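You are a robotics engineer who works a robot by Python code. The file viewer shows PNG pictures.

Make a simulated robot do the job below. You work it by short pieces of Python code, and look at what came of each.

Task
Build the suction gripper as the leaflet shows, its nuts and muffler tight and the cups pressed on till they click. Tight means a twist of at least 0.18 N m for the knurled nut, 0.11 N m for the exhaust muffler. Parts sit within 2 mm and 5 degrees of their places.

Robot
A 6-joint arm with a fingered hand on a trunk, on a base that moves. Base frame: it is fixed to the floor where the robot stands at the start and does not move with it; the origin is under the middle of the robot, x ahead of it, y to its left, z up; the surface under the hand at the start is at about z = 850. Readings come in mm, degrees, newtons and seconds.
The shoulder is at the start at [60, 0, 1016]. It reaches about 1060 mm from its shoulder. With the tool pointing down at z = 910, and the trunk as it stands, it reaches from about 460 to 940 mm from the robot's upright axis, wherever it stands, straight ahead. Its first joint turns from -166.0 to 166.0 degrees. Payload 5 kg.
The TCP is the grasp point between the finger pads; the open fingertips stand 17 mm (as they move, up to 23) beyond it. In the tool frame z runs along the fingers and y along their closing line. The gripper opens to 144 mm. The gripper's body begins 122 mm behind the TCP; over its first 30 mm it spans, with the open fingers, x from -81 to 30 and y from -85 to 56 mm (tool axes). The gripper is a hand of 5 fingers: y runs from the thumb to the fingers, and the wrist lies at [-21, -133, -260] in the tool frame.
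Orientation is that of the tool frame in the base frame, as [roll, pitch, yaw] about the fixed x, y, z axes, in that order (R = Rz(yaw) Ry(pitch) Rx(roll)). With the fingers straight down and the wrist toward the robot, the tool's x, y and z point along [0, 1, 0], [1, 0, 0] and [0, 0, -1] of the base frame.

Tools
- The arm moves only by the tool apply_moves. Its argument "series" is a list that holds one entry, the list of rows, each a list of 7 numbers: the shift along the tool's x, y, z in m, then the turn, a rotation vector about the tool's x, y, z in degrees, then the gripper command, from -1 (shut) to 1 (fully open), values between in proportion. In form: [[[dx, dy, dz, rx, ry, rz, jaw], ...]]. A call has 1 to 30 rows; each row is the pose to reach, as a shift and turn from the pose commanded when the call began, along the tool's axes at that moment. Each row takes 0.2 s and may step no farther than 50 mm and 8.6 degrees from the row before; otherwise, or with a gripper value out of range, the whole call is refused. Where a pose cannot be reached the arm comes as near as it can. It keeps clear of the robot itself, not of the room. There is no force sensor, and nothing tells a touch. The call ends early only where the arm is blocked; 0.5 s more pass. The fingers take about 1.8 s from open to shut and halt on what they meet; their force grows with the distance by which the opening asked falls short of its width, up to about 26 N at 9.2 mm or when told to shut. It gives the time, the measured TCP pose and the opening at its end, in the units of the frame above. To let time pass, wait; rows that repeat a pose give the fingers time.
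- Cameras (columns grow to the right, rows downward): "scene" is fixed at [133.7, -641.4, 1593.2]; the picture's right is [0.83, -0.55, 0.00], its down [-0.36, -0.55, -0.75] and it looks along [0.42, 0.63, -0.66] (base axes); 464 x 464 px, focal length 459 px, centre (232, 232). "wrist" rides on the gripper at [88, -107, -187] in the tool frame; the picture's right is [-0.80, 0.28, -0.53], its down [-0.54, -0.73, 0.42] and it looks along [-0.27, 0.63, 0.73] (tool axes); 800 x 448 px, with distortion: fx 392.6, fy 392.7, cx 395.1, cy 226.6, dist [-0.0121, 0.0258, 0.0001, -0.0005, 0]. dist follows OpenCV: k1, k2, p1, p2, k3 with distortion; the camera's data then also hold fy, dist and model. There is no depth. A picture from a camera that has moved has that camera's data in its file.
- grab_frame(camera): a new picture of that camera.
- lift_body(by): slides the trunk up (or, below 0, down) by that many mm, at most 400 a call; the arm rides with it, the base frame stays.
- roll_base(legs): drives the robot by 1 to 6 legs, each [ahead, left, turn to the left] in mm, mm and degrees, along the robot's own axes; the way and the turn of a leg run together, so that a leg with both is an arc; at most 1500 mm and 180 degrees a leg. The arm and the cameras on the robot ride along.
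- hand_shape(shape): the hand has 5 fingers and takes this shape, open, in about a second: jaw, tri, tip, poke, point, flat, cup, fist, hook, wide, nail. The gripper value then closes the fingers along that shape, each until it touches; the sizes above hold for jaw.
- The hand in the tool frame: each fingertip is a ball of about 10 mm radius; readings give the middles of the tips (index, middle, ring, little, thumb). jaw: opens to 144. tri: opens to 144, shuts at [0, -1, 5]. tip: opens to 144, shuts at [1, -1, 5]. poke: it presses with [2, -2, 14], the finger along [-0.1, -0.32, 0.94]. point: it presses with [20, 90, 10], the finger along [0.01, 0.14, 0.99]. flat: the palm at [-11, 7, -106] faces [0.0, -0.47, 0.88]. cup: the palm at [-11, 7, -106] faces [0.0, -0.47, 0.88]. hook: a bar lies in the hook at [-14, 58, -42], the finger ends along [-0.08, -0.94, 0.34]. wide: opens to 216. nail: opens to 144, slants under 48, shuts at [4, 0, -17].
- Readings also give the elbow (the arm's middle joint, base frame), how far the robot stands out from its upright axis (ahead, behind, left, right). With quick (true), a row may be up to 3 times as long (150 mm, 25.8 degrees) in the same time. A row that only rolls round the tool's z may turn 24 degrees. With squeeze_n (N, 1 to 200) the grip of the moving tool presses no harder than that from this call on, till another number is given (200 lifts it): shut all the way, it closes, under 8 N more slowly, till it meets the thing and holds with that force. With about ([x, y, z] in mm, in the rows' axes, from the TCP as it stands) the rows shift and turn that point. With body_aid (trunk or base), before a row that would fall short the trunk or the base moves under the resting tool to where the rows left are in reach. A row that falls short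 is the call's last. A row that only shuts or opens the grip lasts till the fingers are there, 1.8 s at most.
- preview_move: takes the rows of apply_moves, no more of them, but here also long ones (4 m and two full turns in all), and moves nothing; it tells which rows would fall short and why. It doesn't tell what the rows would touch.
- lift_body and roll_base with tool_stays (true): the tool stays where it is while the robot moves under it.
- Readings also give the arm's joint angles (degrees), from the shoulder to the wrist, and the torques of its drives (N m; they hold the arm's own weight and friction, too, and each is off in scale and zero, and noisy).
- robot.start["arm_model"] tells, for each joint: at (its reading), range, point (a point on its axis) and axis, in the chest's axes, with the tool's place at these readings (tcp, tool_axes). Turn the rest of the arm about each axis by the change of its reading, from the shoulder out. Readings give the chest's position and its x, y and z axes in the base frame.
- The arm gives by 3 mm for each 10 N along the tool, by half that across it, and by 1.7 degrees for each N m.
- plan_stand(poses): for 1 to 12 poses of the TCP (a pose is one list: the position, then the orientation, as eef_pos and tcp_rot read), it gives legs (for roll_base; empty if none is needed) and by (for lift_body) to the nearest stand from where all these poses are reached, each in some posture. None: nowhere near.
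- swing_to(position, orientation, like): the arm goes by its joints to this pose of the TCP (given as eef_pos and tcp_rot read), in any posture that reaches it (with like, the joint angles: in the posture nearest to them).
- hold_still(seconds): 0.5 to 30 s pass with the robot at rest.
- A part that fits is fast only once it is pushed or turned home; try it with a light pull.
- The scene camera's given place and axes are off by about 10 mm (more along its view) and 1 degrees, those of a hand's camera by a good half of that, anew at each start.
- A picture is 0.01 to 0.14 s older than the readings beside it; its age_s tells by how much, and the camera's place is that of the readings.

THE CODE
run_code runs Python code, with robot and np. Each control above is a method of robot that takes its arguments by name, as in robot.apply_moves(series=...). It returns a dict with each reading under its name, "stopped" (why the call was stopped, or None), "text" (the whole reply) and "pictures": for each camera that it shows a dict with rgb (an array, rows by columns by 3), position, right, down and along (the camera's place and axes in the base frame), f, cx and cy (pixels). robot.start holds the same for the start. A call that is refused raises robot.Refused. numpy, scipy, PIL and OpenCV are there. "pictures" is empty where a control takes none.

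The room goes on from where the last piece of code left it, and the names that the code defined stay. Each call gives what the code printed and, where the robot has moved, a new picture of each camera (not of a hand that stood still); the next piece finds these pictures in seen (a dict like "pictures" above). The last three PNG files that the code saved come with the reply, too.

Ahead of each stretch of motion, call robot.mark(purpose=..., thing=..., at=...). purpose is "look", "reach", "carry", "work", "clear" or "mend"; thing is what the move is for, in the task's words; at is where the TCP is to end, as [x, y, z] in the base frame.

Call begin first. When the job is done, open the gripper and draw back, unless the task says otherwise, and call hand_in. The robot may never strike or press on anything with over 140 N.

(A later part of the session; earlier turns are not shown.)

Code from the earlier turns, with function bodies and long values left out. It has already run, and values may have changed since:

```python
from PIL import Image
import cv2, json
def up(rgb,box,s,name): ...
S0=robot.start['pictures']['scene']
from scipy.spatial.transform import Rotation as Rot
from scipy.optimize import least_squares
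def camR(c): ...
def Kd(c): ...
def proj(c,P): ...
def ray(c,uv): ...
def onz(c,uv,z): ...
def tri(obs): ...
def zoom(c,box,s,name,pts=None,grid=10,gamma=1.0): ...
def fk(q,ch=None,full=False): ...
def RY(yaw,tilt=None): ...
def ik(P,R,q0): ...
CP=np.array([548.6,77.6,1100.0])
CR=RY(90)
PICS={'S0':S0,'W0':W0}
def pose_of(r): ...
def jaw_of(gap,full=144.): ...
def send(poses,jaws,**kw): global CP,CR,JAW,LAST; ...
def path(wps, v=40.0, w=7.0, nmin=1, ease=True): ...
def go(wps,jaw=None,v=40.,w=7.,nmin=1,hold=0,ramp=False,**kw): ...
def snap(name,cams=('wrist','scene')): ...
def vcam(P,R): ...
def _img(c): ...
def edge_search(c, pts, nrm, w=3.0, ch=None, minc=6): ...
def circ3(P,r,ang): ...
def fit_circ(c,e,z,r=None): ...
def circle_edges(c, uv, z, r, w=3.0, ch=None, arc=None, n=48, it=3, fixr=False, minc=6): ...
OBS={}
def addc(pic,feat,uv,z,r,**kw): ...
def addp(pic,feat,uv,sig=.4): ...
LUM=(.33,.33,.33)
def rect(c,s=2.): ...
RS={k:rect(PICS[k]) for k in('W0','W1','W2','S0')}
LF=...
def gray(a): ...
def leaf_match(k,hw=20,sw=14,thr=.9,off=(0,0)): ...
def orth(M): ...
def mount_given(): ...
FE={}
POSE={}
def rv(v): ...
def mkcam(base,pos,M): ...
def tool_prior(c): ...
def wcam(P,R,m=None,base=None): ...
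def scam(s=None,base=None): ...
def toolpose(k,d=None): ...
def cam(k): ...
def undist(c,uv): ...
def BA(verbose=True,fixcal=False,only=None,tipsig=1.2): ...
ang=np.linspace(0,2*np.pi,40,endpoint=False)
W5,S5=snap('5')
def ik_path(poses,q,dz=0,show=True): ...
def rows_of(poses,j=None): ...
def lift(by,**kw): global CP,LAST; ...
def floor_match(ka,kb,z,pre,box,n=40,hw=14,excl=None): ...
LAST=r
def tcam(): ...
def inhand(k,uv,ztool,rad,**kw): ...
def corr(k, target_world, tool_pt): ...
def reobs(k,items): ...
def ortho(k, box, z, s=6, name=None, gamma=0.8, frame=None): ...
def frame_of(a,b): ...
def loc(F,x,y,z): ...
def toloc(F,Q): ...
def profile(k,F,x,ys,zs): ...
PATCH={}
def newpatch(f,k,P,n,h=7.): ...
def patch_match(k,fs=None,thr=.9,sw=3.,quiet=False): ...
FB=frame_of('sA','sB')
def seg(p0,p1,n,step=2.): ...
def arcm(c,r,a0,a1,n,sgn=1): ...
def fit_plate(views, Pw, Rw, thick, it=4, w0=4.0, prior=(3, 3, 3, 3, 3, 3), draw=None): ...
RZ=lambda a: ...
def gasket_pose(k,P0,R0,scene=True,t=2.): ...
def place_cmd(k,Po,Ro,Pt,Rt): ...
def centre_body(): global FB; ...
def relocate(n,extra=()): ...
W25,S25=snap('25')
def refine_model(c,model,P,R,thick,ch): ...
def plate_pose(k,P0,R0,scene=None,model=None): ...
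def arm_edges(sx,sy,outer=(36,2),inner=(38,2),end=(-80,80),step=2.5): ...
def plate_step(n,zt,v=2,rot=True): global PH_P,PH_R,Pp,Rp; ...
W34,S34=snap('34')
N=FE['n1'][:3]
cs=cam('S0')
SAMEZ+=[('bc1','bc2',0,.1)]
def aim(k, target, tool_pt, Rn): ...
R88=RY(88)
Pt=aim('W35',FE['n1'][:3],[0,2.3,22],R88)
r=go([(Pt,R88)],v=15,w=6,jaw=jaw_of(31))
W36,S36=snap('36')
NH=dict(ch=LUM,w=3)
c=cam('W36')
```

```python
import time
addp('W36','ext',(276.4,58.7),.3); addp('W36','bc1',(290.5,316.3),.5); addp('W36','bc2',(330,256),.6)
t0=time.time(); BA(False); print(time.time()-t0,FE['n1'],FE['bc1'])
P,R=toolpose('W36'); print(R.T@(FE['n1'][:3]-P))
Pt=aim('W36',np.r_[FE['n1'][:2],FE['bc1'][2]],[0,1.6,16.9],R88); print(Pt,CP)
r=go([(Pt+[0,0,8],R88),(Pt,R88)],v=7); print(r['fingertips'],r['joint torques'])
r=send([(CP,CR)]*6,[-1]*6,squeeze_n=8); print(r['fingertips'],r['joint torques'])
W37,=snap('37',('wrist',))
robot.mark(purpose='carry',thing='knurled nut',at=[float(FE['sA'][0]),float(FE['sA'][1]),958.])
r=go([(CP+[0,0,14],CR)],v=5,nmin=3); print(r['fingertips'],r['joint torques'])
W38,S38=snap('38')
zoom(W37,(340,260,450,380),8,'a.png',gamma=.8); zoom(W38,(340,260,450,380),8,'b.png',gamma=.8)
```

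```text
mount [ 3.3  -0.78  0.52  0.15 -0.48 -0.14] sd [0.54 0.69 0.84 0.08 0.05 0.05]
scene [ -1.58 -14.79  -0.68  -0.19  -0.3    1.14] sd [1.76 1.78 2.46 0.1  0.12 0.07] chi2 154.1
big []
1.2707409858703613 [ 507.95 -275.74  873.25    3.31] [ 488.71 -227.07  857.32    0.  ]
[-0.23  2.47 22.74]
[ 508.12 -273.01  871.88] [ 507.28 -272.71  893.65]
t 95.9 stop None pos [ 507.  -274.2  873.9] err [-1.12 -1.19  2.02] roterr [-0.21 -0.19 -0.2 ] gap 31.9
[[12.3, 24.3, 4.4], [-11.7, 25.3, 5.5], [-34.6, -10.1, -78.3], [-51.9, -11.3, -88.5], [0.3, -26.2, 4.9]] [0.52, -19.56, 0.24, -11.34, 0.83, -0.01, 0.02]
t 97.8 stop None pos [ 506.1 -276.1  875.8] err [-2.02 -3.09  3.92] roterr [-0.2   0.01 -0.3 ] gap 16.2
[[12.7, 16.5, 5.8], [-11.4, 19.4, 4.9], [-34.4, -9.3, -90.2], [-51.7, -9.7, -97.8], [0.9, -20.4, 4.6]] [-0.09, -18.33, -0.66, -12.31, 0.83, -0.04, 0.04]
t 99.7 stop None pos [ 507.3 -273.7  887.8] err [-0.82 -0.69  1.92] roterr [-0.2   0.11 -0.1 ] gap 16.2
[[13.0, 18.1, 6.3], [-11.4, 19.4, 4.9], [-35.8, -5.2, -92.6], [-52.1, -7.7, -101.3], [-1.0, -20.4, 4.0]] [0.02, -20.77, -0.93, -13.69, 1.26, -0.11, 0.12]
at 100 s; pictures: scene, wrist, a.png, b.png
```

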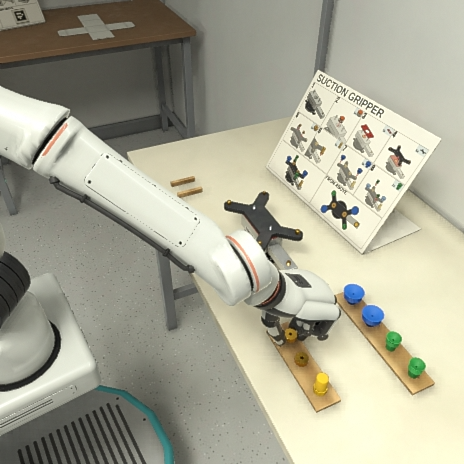

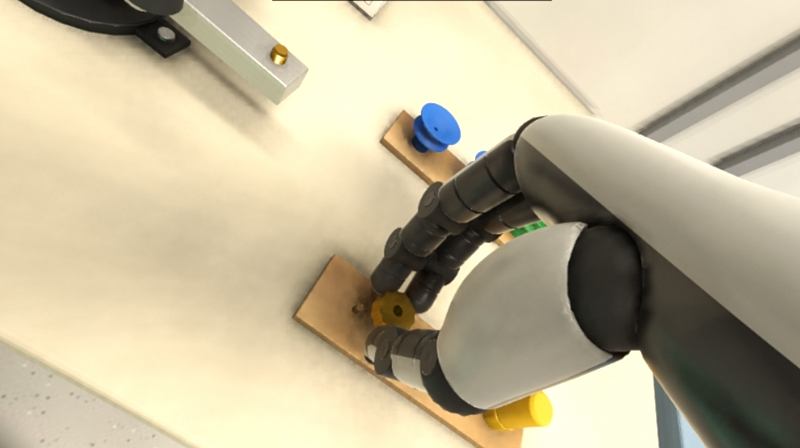

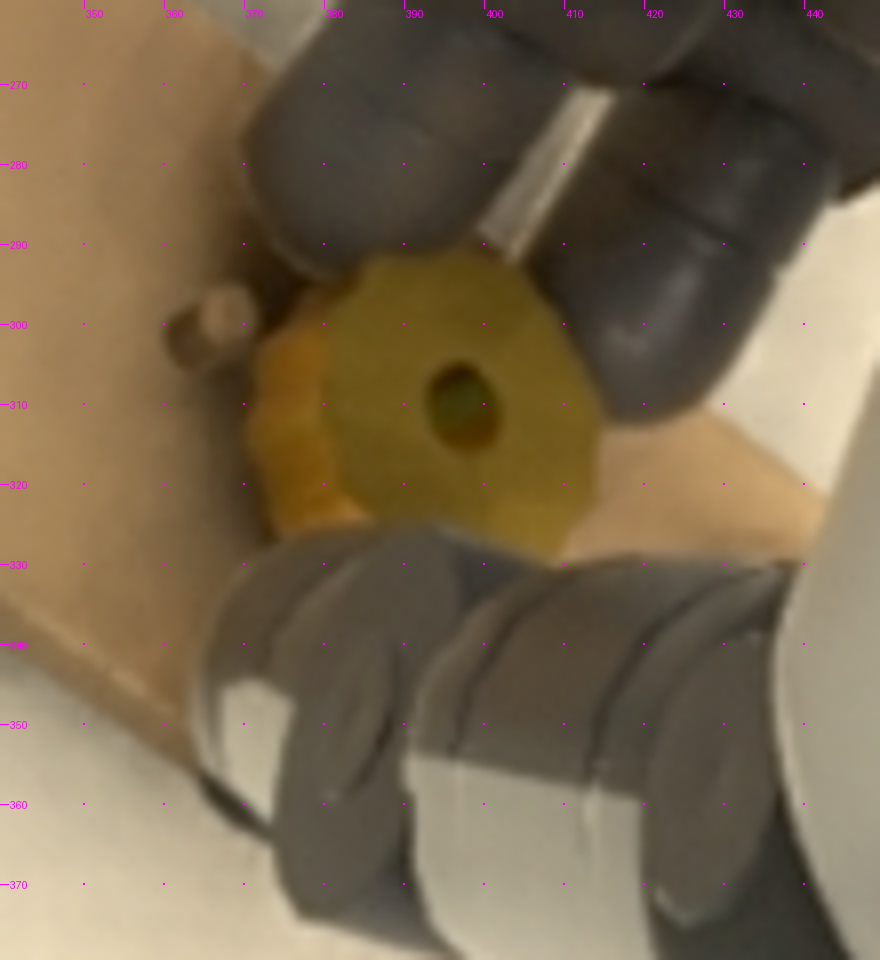

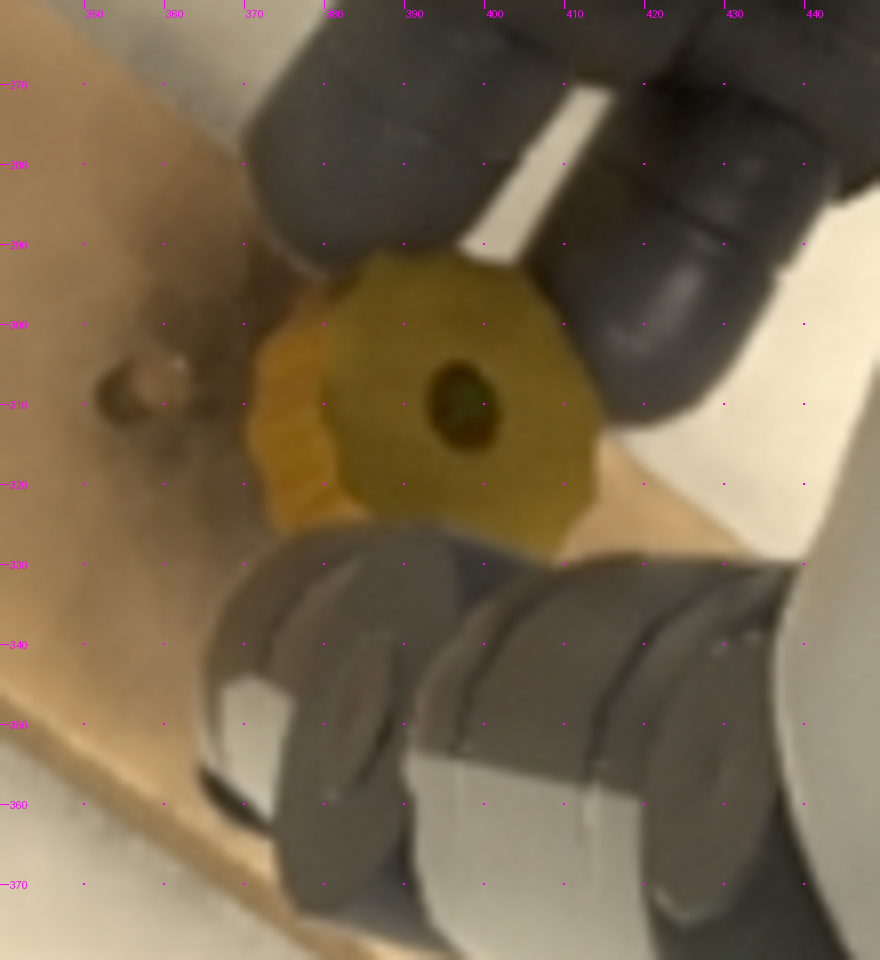

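```python
addp('W38','ext',(281.5,50.2),1.0)
def brass_top(k,P,r,w=2.5):
    c=cam(k); return circle_edges(c,proj(c,P)[0],P[2],r,w=w,ch=None)
# patch landmarks round the port, from W36
c=cam('W36'); newpatch('L_ext','W36',FE['ext'][:3]-[0,0,2],(0,0,1.),9); newpatch('L_bolt','W36',onz(c,(164.5,42.5),857)[0],(0,0,1.),9); newpatch('L_bc','W36',FE['bc1'][:3],(0,0,1.),7)
del OBS['W38','ext']
for k in('W35','W37','W38'): patch_match(k,['L_ext','L_bolt','L_bc'],thr=.85,sw=4)
BA(False)
P,R=toolpose('W37'); c=cam('W37'); e,Pc,rr,sd=circle_edges(c,(397.3,310.3),FE['n1'][2],3.3,ch=LUM,w=2.5); print('W37',Pc-FE['n1'][:3],rr,R.T@(Pc-P))
P,R=toolpose('W38'); c=cam('W38'); e,Pc,rr,sd=circle_edges(c,(397.3,310.3),P[2]-2,3.3,ch=LUM,w=2.5); uvw=proj(c,Pc)[0]
cs=cam('S38'); e,Ps,rr,sd=circle_edges(cs,proj(cs,Pc)[0],Pc[2],3.0,ch=LUM,w=1.5); uvs=proj(cs,Ps)[0]
Q,res=tri([(c,uvw),(cs,uvs)]); print('W38+scene',R.T@(Q-P),res)
# seated plate
HANDPOLY=np.array([(362,262),(380,215),(420,160),(510,110),(800,100),(800,448),(400,448),(345,405),(345,350),(360,325)],np.int32)
def visible(c,Q):
    uv=proj(c,Q); return np.array([(3<u<795 and 6<v<443 and cv2.pointPolygonTest(HANDPOLY,(float(u),float(v)),False)<0) for u,v in uv])
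PM_ALL=sum([arm_edges(sx,sy,step=3) for sx in(1,-1) for sy in(1,-1)],[])+seg((26,-36),(26,36),(1,0),3)
def plate_model_for(c,P,R,mask=True):
    m=[(p,n) for p,n in PM_ALL]; Q=np.array([P+R@np.r_[p,-6] for p,n in m]); ok=visible(c,Q) if mask else np.ones(len(m),bool)
    im=_img(c); out=[]
    for (p,n),o in zip(m,ok):
        if not o: continue
        face=(c['position']-(P+R@np.r_[p,0]))@(R@np.r_[n,0])>0
        u=proj(c,[P+R@np.r_[p+n*4.5,-12*face],P+R@np.r_[p-n*3.5,-12*face]])
        if u.min()<1 or u[:,0].max()>im.shape[1]-2 or u[:,1].max()>im.shape[0]-2: continue
        a,b=[im[int(round(v)),int(round(x))] for x,v in u]
        if a.min()>1.6*b.max() and b.max()-b.min()<25: out.append((p,n))
    return out
PT_=12.
c=cam('W34'); PL0=(loc(FB,0,0,FE['hole'][2]+15),RZ(FB[2]))
views=[(cam(k),plate_model_for(cam(k),*PL0,mask=k!='W34'),LUM,.25) for k in('W34','W33')]; print([len(v[1]) for v in views])
Pp,Rp,d=fit_plate(views,*PL0,12.); print(toloc(FB,Pp),Pp[2]-FE['hole'][2],Rot.from_matrix(RZ(FB[2]).T@Rp).as_rotvec(degrees=True))
zoom(W34,(0,0,360,300),3,'a.png',grid=20,gamma=.7,pts=d[0][3])
q=np.array(LAST['joint angles'])
for yaw in(120,150,180,190): print(yaw,end=' '); q=ik_path([([629,23,960],RY(yaw))],q)
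```

```text
W35 patches ['L_ext', 'L_bolt', 'L_bc']
W37 patches ['L_ext', 'L_bc']
W38 patches ['L_ext', 'L_bolt', 'L_bc']
mount [ 4.46 -0.84  0.6   0.21 -0.77  0.02] sd [0.56 0.71 0.88 0.08 0.05 0.05]
scene [ 0.38 -4.78 10.76 -0.79  0.1   0.94] sd [1.88 1.87 2.56 0.1  0.12 0.08] chi2 8917181.1
big [('W0', 3.3), ('W17', 4.2), ('W2', 4.6), ('W35', 9.9), ('W36', 115.3), ('W37', 77.6), ('W38', 97.3), ('W5', 3.4), (('W0', 'L_bc'), 1114.0), (('W2', 'L_bc'), 739.4), (('S0', 'L_bc'), 627.5), (('W3', 'L_bc'), 836.1), (('W4', 'L_bc'), 885.3), (('W5', 'L_bc'), 1517.2), (('W16', 'L_bc'), 1078.0), (('W17', 'L_bc'), 1181.8), (('S0', 'L_tg3'), 7.5), (('S0', 'L_te3'), 7.5), (('S0', 'ext'), 3.5), (('S0', 'bc1'), 3.2), (('W35', 'bc2'), 3.3), (('S0', 'bc2'), 3.2), (('W36', 'ext'), 5.2), (('W36', 'bc2'), 6.3), (('W36', 'L_ext'), 3.7), (('W36', 'L_bc'), 55.2), (('W35', 'L_bolt'), 5.4), (('W35', 'L_bc'), 242.4), (('W37', 'L_bc'), 86.6), (('W38', 'L_bc'), 74.4)]
W37 [-3.16 -3.31  0.  ] 3.41427193436025 [0.12 0.56 1.6 ]
W38+scene [ 1.82 -3.98 -2.  ] [array([-1.1,  3.8]), array([ 0.7, -1. ])]
[114, 57]
fit rms 0.72 bias [-0.25 -0.25] sd [0.06 0.03 0.09 0.07 0.07 0.04]
[[-0.91 -0.15]] 13.60753013812257 [-0.26  0.03  0.11]
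120 [629  23 960] [  8.   7.   0. 109.  24.  46. -72.] 0.0 elbow [ 141.  -10. 1362.] wrist [ 524.  -62. 1220.]
150 [629  23 960] [  11.   16.    0.   96.   21.   71. -110.] 0.0 elbow [ 195.  -26. 1343.] wrist [ 581. -103. 1220.]
180 [629  23 960] [  11.   28.    0.   81.    7.   98. -139.] 0.0 elbow [ 255.  -36. 1311.] wrist [ 650. -110. 1220.]
190 [629  23 960] [  10.   31.    0.   75.    0.  107. -149.] 0.0 elbow [ 274.  -36. 1297.] wrist [ 673. -105. 1220.]
at 100 s; pictures: a.png
```

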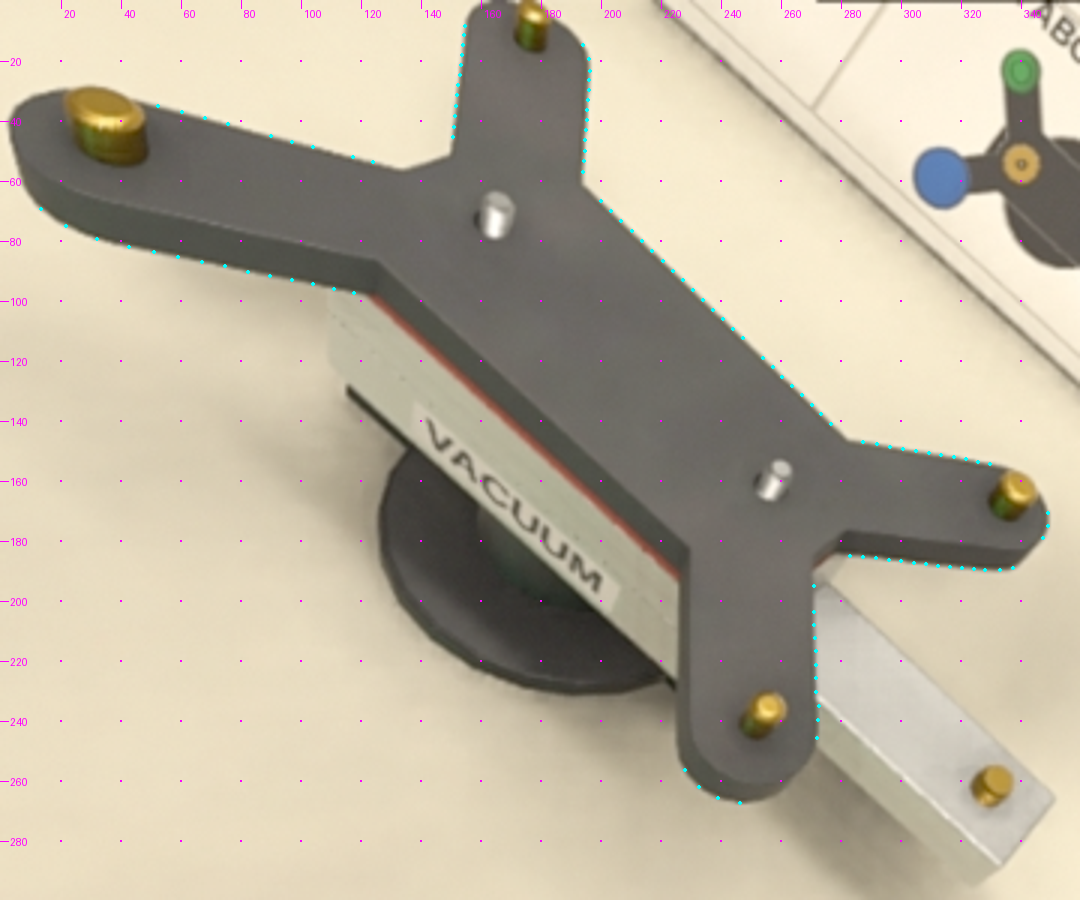

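```python
for k in('W35','W36','W37','W38'): OBS[k,'L_brd']=OBS.pop((k,'L_bc'))
PATCH['L_brd']=PATCH.pop('L_bc'); FE.pop('L_bc'); FE['L_brd']=np.r_[488.7,-227.1,857.3,0]
for k in('W35','W36','W37','W38'): POSE[k]=np.zeros(6)
BA(False); BA(False); centre_body(); print(FB,FE['hole'],FE['n1'])
P,R=toolpose('W37'); c=cam('W37'); e,Pc,rr,sd=circle_edges(c,(397.3,310.3),FE['n1'][2],3.3,ch=LUM,w=2.5); print('W37',Pc-FE['n1'][:3],rr,R.T@(Pc-P))
P,R=toolpose('W38'); c=cam('W38'); e,Pc,rr,sd=circle_edges(c,(397.3,310.3),P[2]-2,3.3,ch=LUM,w=2.5); uvw=proj(c,Pc)[0]
cs=cam('S38'); e,Ps,rr,sd=circle_edges(cs,proj(cs,Pc)[0],Pc[2],3.0,ch=LUM,w=1.5); uvs=proj(cs,Ps)[0]
Q,res=tri([(c,uvw),(cs,uvs)]); print('W38+scene',R.T@(Q-P),res)
PL0=(loc(FB,0,0,FE['hole'][2]+15),RZ(FB[2]))
views=[(cam(k),plate_model_for(cam(k),*PL0,mask=k!='W34'),LUM,.25) for k in('W34','W33')]
Pp,Rp,d=fit_plate(views,*PL0,12.); print(toloc(FB,Pp),Pp[2]-FE['hole'][2],Rot.from_matrix(RZ(FB[2]).T@Rp).as_rotvec(degrees=True)); PL=(Pp,Rp)
for f in('sAt','sBt','sA','sB','ext'): print(f,toloc(FB,FE[f][:3]),FE[f][2]-FE['hole'][2])
```

```text
mount [ 3.36 -0.89  0.46  0.14 -0.48 -0.15] sd [0.54 0.68 0.84 0.08 0.05 0.05]
scene [ -0.18 -15.17  -0.42  -0.19  -0.27   1.2 ] sd [1.79 1.75 2.46 0.1  0.12 0.07] chi2 19094.4
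big [(('W35', 'n1'), 83.4), (('W36', 'n1'), 99.5)]
mount [ 3.35 -0.86  0.45  0.15 -0.48 -0.15] sd [0.54 0.68 0.84 0.08 0.05 0.05]
scene [ -1.06 -14.92  -0.46  -0.19  -0.28   1.16] sd [1.77 1.75 2.45 0.1  0.12 0.07] chi2 30790.6
big [(('W35', 'n1'), 77.6), (('W36', 'n1'), 92.3)]
[np.float64(623.6353431097743), np.float64(-16.122538098885475), np.float64(-7.909825177454195)] [623.53 -15.93 919.72  14.46] [ 511.98 -272.05  866.58   -6.87]
W37 [-1.24 -6.97  0.  ] 3.4092667679206956 [-2.89  4.76  8.36]
W38+scene [0.18 1.35 1.96] [array([ 0.2, -0.4]), array([-0.1,  0.1])]
fit rms 0.62 bias [-0.26 -0.28] sd [0.06 0.02 0.09 0.07 0.07 0.04]
[[-0.26  0.32]] 15.17052199208581 [0.03 0.1  0.21]
sAt [[-0.29 40.2 ]] 22.310636452416134
sBt [[ -0.05 -40.07]] 22.303733075430614
sA [[ 0.07 40.  ]] 0.004415265590296258
sB [[  0.07 -40.18]] 0.01782559307093834
ext [[  -0.47 -125.06]] -8.664119908685052
at 100 s; pictures: none, as the robot has not moved
```

```python
FE['n1']=np.array([507.95,-275.74,873.25,3.3]); BA(False); centre_body(); print(FE['n1'])
P,R=toolpose('W37'); c=cam('W37'); e,Pc,rr,sd=circle_edges(c,(397.3,310.3),FE['n1'][2],3.3,ch=LUM,w=2.5); print('W37',Pc-FE['n1'][:3],rr,R.T@(Pc-P))
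NUT=np.array([0.1,1.35,2.0])
ZB=FE['hole'][2]; SA=np.r_[(FE['sA'][:2]+FE['sAt'][:2])/2,ZB+22.2]; SB=np.r_[(FE['sB'][:2]+FE['sBt'][:2])/2,ZB+22.2]; print(SA,SB)
R180=RY(180)
Pt=aim('W38',SA+[0,0,16+12],NUT,R180); print(Pt)
r=go([(CP+[0,0,40],RY(90)),([560,-170,985],RY(120)),([620,-20,990],RY(165)),(Pt,R180)],v=32,w=6.5); print(r['fingertips'],r['joint angles'])
W39,S39=snap('39')
```

```text
mount [ 3.36 -0.82  0.45  0.16 -0.48 -0.14] sd [0.54 0.68 0.84 0.08 0.05 0.05]
scene [ -1.72 -14.86  -0.55  -0.19  -0.3    1.14] sd [1.72 1.72 2.45 0.1  0.12 0.07] chi2 158.4
big []
[ 507.85 -275.79  873.29    3.31]
W37 [-0.81  0.14  0.  ] 3.292337591501192 [0.31 0.9  1.69]
[629.06  23.58 941.88] [618.12 -55.91 941.88]
[630.42  24.31 970.47]
t 104.6 stop None pos [627.9  22.4 972.4] err [-2.52 -1.91  1.93] roterr [-0.   0.1  0.1] gap 15.2
[[13.0, 18.1, 6.3], [-13.4, 18.1, 6.1], [-35.8, -5.2, -92.6], [-52.1, -7.7, -101.3], [-1.0, -20.4, 4.0]] [10.6, 26.8, 0.0, 79.8, 5.8, 99.9, -139.3]
at 105 s; pictures: scene, wrist
```

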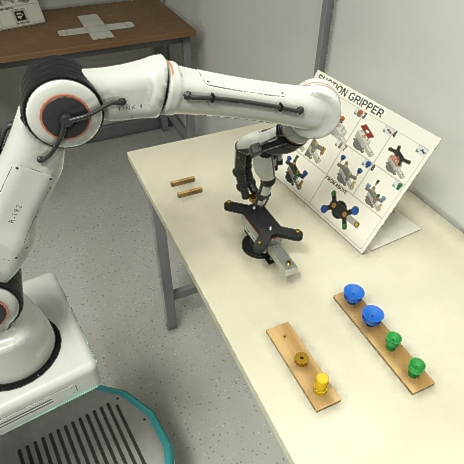

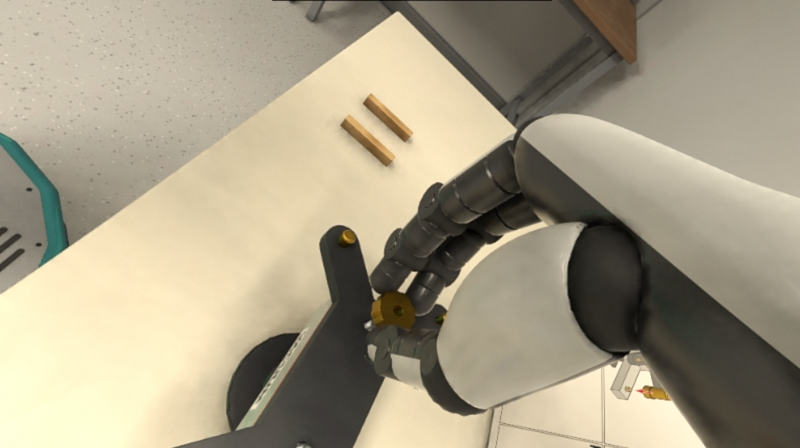

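```python
def locate(k,pts=(),show=None,PLp=None):
    # correct the tool pose of wrist picture k from the seated plate's outline (and known points)
    Pw,Rw=PL if PLp is None else PLp; x=np.r_[POSE.get(k,np.zeros(6)),-.26]
    for it in range(3):
        c=wcam(*toolpose(k,x[:6]),base=PICS[k]); c['fl']=_img(PICS[k]); model=plate_model_for(c,Pw,Rw)
        m=np.array([np.r_[p,0] for p,_ in model]); n=np.array([np.r_[q,0] for _,q in model])
        face=((c['position']-(Pw+m@Rw.T))*(n@Rw.T)).sum(1)>0; m[face,2]=-12; t=np.c_[-n[:,1],n[:,0],0*n[:,0]]
        Q=Pw+m@Rw.T; u=proj(c,Q); tt=proj(c,Q+.2*t@Rw.T)-u; nn=np.c_[tt[:,1],-tt[:,0]]; nn/=np.linalg.norm(nn,axis=1)[:,None]
        nn*=np.sign((nn*(proj(c,Q+.2*n@Rw.T)-u)).sum(1))[:,None]
        e=edge_search(c,u,nn,4 if it==0 else 2,LUM); ok=~np.isnan(e[:,0]); Q,nn,e=Q[ok],nn[ok],e[ok]
        def f(x):
            c=wcam(*toolpose(k,x[:6])); r=[(((proj(c,Q)-e)*nn).sum(1)+x[6])/.3,x[:6]/[.6,.6,.6,.08,.08,.08],[(x[6]+.26)/.1]]
            for Pq,uv in pts: r.append((proj(c,Pq)[0]-uv)/.3)
            return np.concatenate(r)
        o=least_squares(f,x,loss='soft_l1'); x=o.x
    POSE[k]=x[:6]; print(k,'located',x,'n',len(Q),'rms',round(o.fun[:len(Q)].std()*.3,2))
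    return e
def hole_uv(k,uv=(397.3,310.3),zt=2.,r=3.3):
    e,Pc,rr,sd,c0=inhand(k,uv,zt,r,ch=LUM,w=3); return Pc,rr
e=locate('W39'); P,R=toolpose('W39'); NUT,rr=hole_uv('W39',zt=1.85); print(NUT,rr,P-CP)
print('nut bottom - stud tip',P+R@(NUT+[0,0,16])-SA)
c=cam('W39'); zoom(W39,(310,215,450,380),7,'a.png',gamma=.7,pts=np.vstack([e,proj(c,circ3(SA,2.2,ang[::3])),proj(c,circ3(P+R@NUT,12.7,ang)),proj(c,circ3(P+R@(NUT+[0,0,10]),12.7,ang))]))
```

```text
W39 located [-0.44 -0.05  0.42 -0.01  0.    0.04 -0.32] n 27 rms 0.08
[0.22 1.07 1.85] 3.212509080087998 [-2.07 -2.03  2.03]
nut bottom - stud tip [-0.93 -0.25 12.77]
at 105 s; pictures: a.png
```

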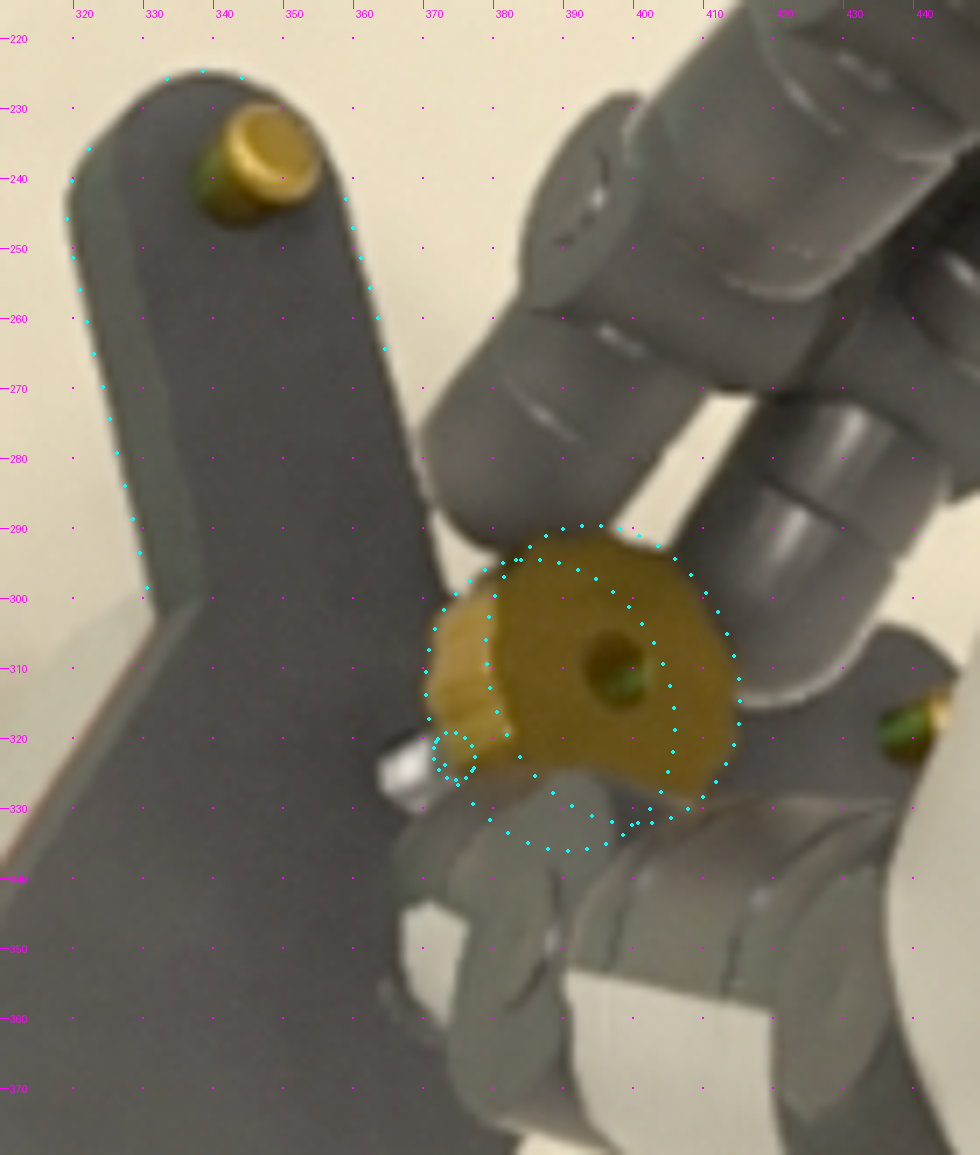

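```python
def nut_state(n,S,zt=1.85,uv=None,show=True):
    global NUT
    k='W'+n; e=locate(k); P,R=toolpose(k)
    uv=proj(wcam(np.zeros(3),RY(90)),RY(90)@NUT)[0] if uv is None else uv
    NUT,rr=hole_uv(k,uv,zt=zt); d=P+R@(NUT+[0,0,16])-S
    print(n,'nut in tool',NUT,round(rr,2),'pose-cmd',P-PICS[k]['cmd'][0],'bottom-tip',d,'TCP-tip',P-S)
    if show:
        c=cam(k); zoom(c,(340,260,450,380),8,'a.png',gamma=.7,pts=np.vstack([proj(c,circ3(P+R@NUT,12.7,ang)),proj(c,circ3(P+R@(NUT+[0,0,10]),12.7,ang))]))
    return d
Pt=aim('W39',SA+[0,0,1.5],NUT+[0,0,16],R180)
r=go([(Pt+[0,0,5],R180),(Pt,R180)],v=4)
snap('40'); d=nut_state('40',SA)
```

```text
t 105.7 stop None pos [629.8  23.4 959.9] err [-1.54 -1.14  0.7 ] roterr [-0.   0.1  0.1] gap 15.2
W40 located [-0.08  0.03  0.29 -0.   -0.    0.02 -0.32] n 23 rms 0.1
40 nut in tool [-0.03  2.7   1.85] 1.68 pose-cmd [-1.46 -1.38  1.51] bottom-tip [0.82 2.26 0.98] TCP-tip [ 0.83 -0.42 18.83]
at 106 s; pictures: scene, wrist, a.png
```

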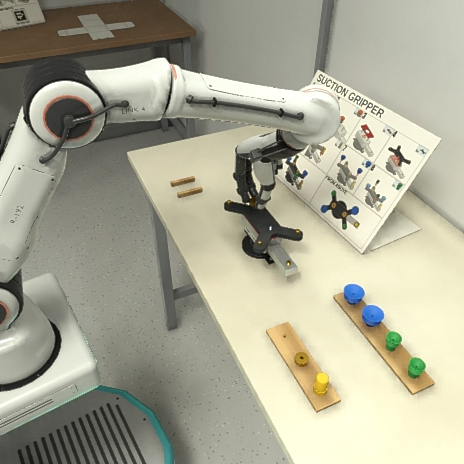

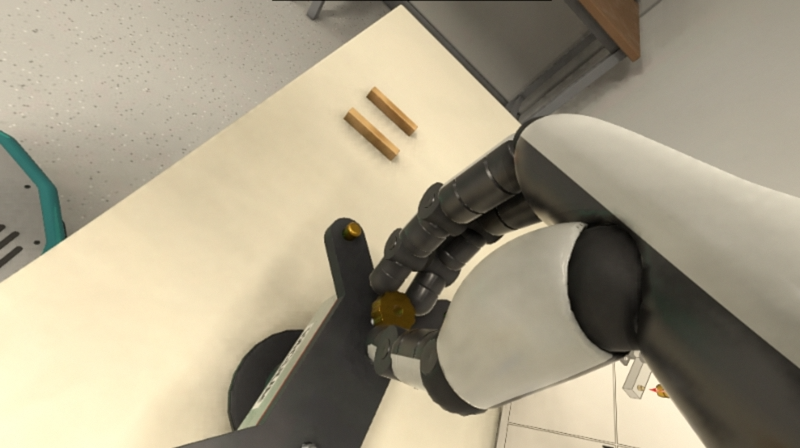

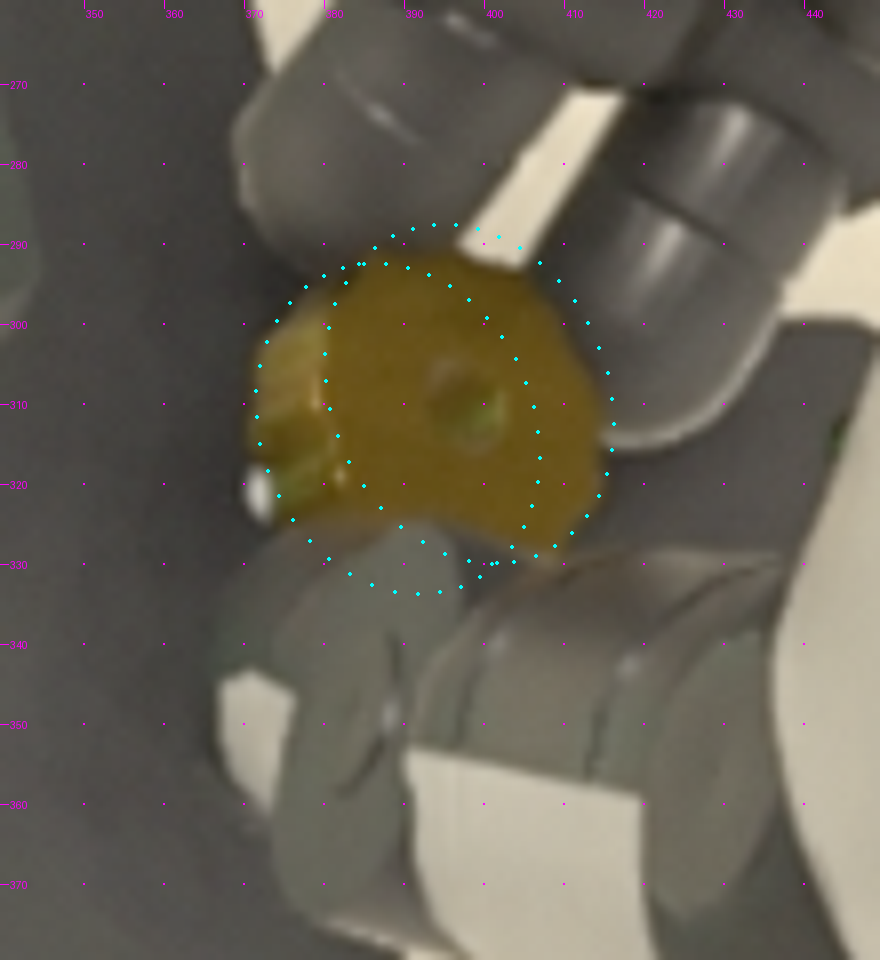

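```python
NUT=np.array([0.22,1.07,1.85])
def nut_state(n,S,show=True,nm='a.png'):
    k='W'+n; e=locate(k); P,R=toolpose(k); d=P+R@(NUT+[0,0,16])-S
    print(n,'pose-cmd',P-PICS[k]['cmd'][0],'bottom-tip',d,'TCP-tip',P-S,'yaw',round(np.degrees(np.arctan2(R[1,0],R[0,0])),1))
    if show:
        c=cam(k); zoom(c,(340,260,450,380),8,nm,gamma=.7,pts=np.vstack([proj(c,circ3(P+R@NUT,12.7,ang)),proj(c,circ3(P+R@(NUT+[0,0,10]),12.7,ang))]))
    return d
Pt=CP+[-0.5,-0.55,0]
r=go([(Pt+[0,0,-.5],R180),(Pt+[0,0,-5],R180)],v=1.5); print(r['fingertips'],r['joint torques'])
snap('41'); d=nut_state('41',SA)
```

```text
t 107.0 stop None pos [628.6  21.8 955.8] err [-2.24 -2.19  1.6 ] roterr [-0.   0.1  0.1] gap 15.2
[[13.0, 18.1, 6.3], [-13.4, 18.1, 6.1], [-35.8, -5.2, -92.6], [-52.1, -7.7, -101.3], [-1.0, -20.4, 4.0]] [0.04, -28.43, -0.08, -13.24, 1.98, 1.61, 0.08]
W41 located [ 0.37  0.44  0.64 -0.   -0.    0.01 -0.32] n 23 rms 0.09
41 pose-cmd [-1.96 -2.1   2.07] bottom-tip [-0.42 -0.63 -3.46] TCP-tip [-0.17 -1.68 14.4 ] yaw -179.9
at 107 s; pictures: scene, wrist, a.png
```

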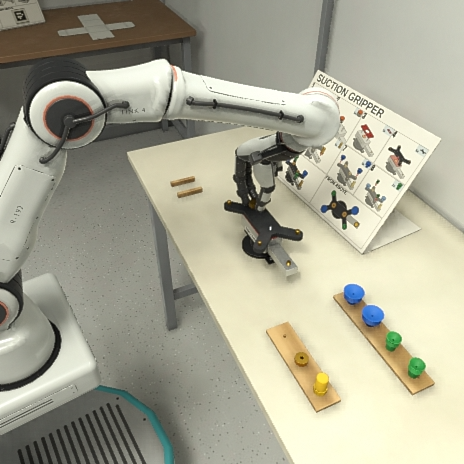

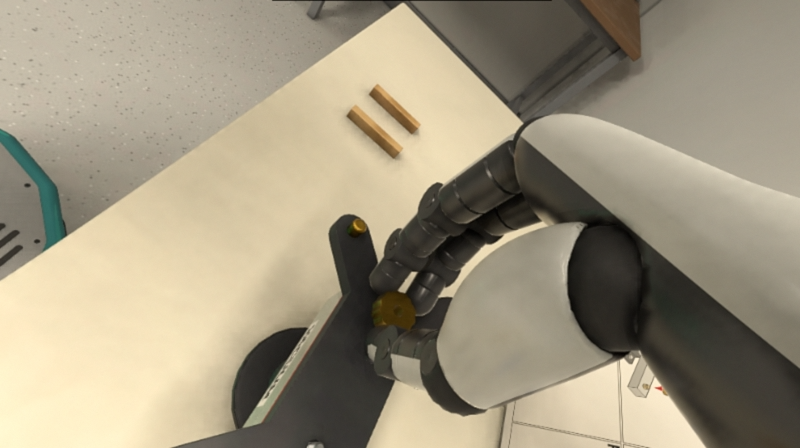

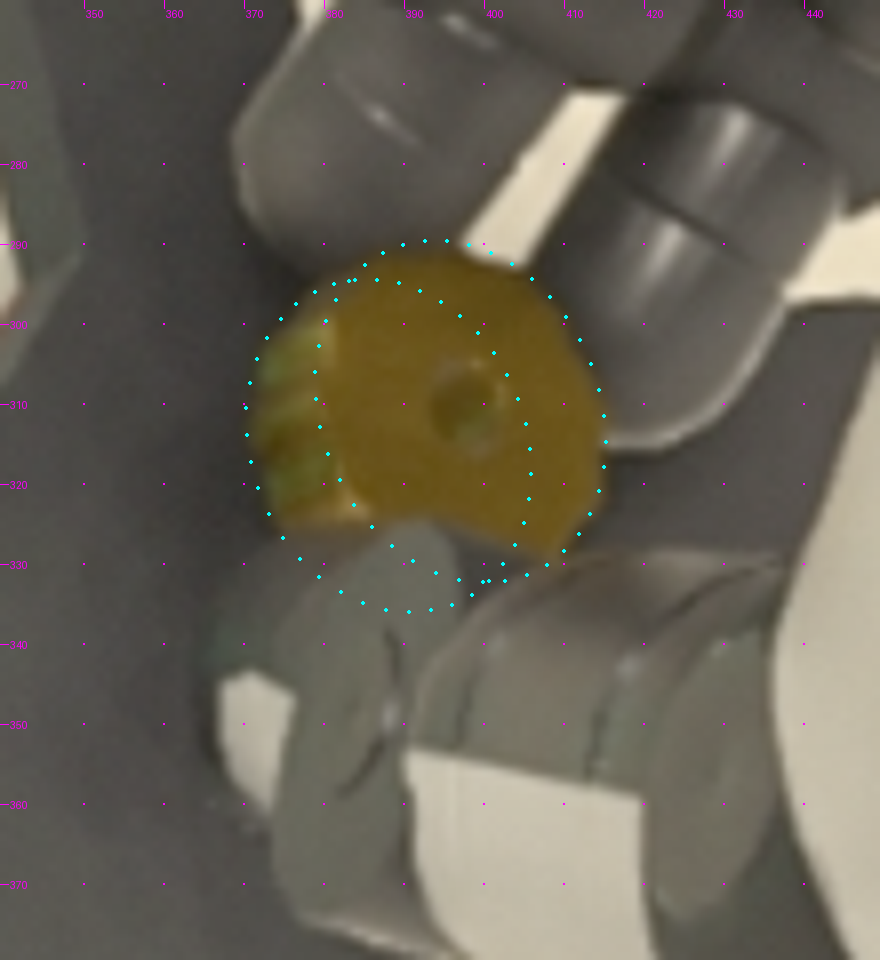

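```python
OFF=np.array([1.6,1.8])
def ring(S,y0,y1,z0,z1,step=12.,pt=None):
    pt=NUT if pt is None else pt
    n=max(2,int(np.ceil(abs(y1-y0)/step*1.1))); u=np.arange(1,n+1)/n; u=u-0.09*np.sin(2*np.pi*u)/(2*np.pi); out=[]
    for t in u:
        R=RY(y0+(y1-y0)*t); out.append((np.r_[S[:2]+OFF-(R@np.r_[pt[:2],0])[:2],z0+(z1-z0)*t],R))
    return out
z0=CP[2]-1.5
ps=[(np.r_[CP[:2]+[0.1,0.2],z0],CR)]+ring(SA,180,0,z0,z0-0.8)
print(robot.preview_move(series=rows_of(ps))['text'])
robot.mark(purpose='work',thing='knurled nut',at=[float(SA[0]),float(SA[1]),954.])
try:
    r=send(ps,[-1]*len(ps)); print(r['fingertips'],r['joint torques'],r['joint angles'])
    snap('42'); d=nut_state('42',SA)
except robot.Refused as ex: print('refused',ex)
```

```text
every row is in reach
fingertips at the last pose, as now bent (base frame): [[642.0, 7.0, 947.0], [616.0, 7.0, 947.0], [593.0, 31.0, 1046.0], [577.0, 33.0, 1054.0], [629.0, 45.0, 949.0]]
t 111.1 stop None pos [628.9  25.1 954.1] err [-1.54 -1.35  2.2 ] roterr [-0.2 -0.5 -0.1] gap 15.9
[[12.2, 17.5, 5.7], [-11.7, 17.6, 5.5], [-35.8, -5.2, -92.6], [-52.1, -7.7, -101.3], [-1.3, -20.6, 3.9]] [-0.55, -25.5, -0.08, -11.93, -1.92, -0.09, 0.04] [-16.3, 22.4, 0.0, 88.9, -66.3, 98.6, 85.9]
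W42 located [-0.22  0.18 -0.28  0.05  0.02  0.1  -0.22] n 31 rms 0.51
42 pose-cmd [-0.93 -1.38  2.15] bottom-tip [ 0.82  0.37 -5.67] TCP-tip [ 0.45  1.49 12.17] yaw 0.0
at 111 s; pictures: scene, wrist, a.png
```

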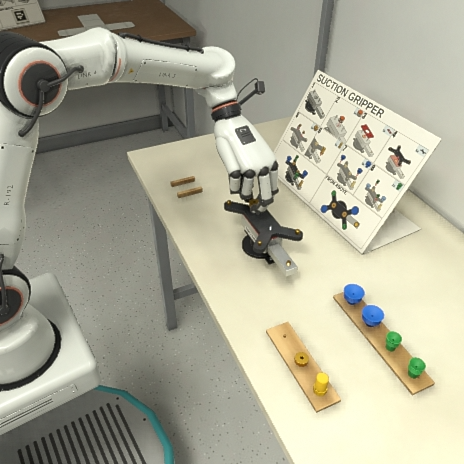

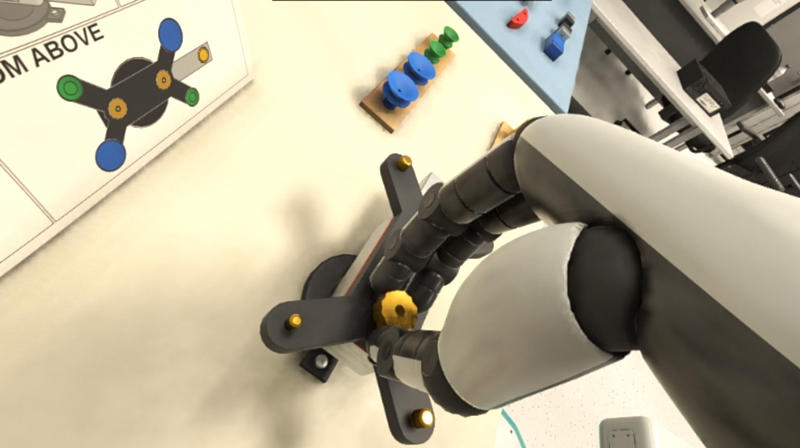

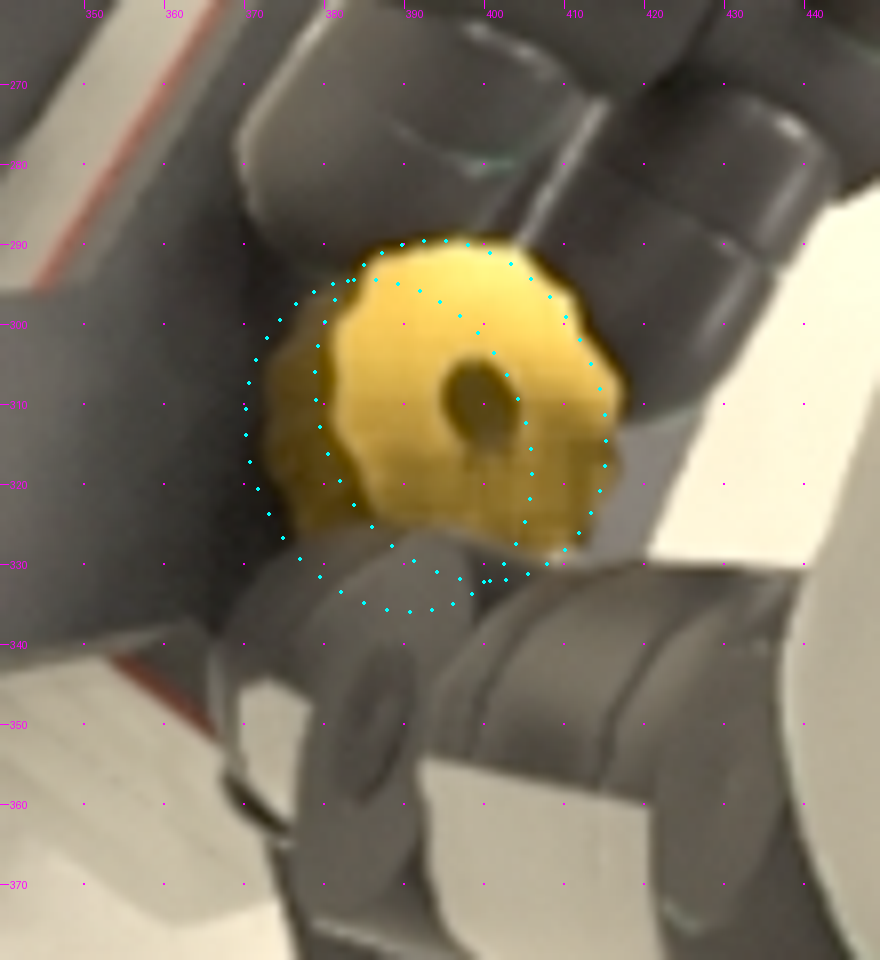

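```python
def brass(c):
    im=_img(c); return (im[...,0]-im[...,2])/(im.sum(2)+30)*400
def axis_height(c,uv,S):
    d=ray(c,uv)[0]; t=((S[:2]-c['position'][:2])@d[:2])/(d[:2]@d[:2]); Q=c['position']+t*d; return Q[2],np.cross(d[:2]/np.linalg.norm(d[:2]),Q[:2]-S[:2])
def nut_top(k,S,z0,s=14,nm=None):
    # top view round the stud at the height z0, in the body's frame
    return ortho(k,(-22,22,-22,22),z0,s,nm,gamma=.8,frame=[S[0],S[1],FB[2]])
ZT=PL[0][2]; print('plate top',ZT)
c=cam('W42'); e,Pc,rr,sd=circle_edges(c,(399.5,310),952,3.3,ch=LUM,w=2.5,arc=[(150,30)],fixr=True); print(axis_height(c,proj(c,Pc)[0],SA),sd)
c=cam('W41'); print(axis_height(c,(397.8,310.2),SA))
leaf_match('W42',sw=20); print(sum(1 for k in OBS if k[0]=='W42'))
e=locate('W42'); zoom(W42,(240,140,460,448),3,'a.png',grid=20,gamma=.7,pts=e)
Image.fromarray(np.hstack([np.array(nut_top('W41',SA,954.6)),np.array(nut_top('W42',SA,953.3))])).save('b.png')
zoom(PICS['S42'],(235,185,275,225),20,'c.png',gamma=.7)
```

```text
plate top 934.892988689432
(np.float64(953.2123238241467), array(0.06)) 0.06395701349964782
(np.float64(953.7883969610152), array(-0.02))
W42 leaflet matches 7
7
W42 located [-0.22  0.18 -0.28  0.05  0.02  0.1  -0.22] n 31 rms 0.51
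Traceback (most recent call last):
  File "code69", line 13, in <module>
    e=locate('W42'); zoom(W42,(240,140,460,448),3,'a.png',grid=20,gamma=.7,pts=e)
                          ^^^
NameError: name 'W42' is not defined
at 111 s; pictures: none, as the robot has not moved
```

```python
zoom(PICS['W42'],(240,140,460,448),4,'a.png',grid=20,gamma=.7,pts=e)
Image.fromarray(np.hstack([np.array(nut_top('W41',SA,953.8)),np.array(nut_top('W42',SA,953.2))])).save('b.png')
zoom(PICS['S42'],(235,185,275,225),20,'c.png',gamma=.7)
```

```text
at 111 s; pictures: a.png, b.png, c.png
```

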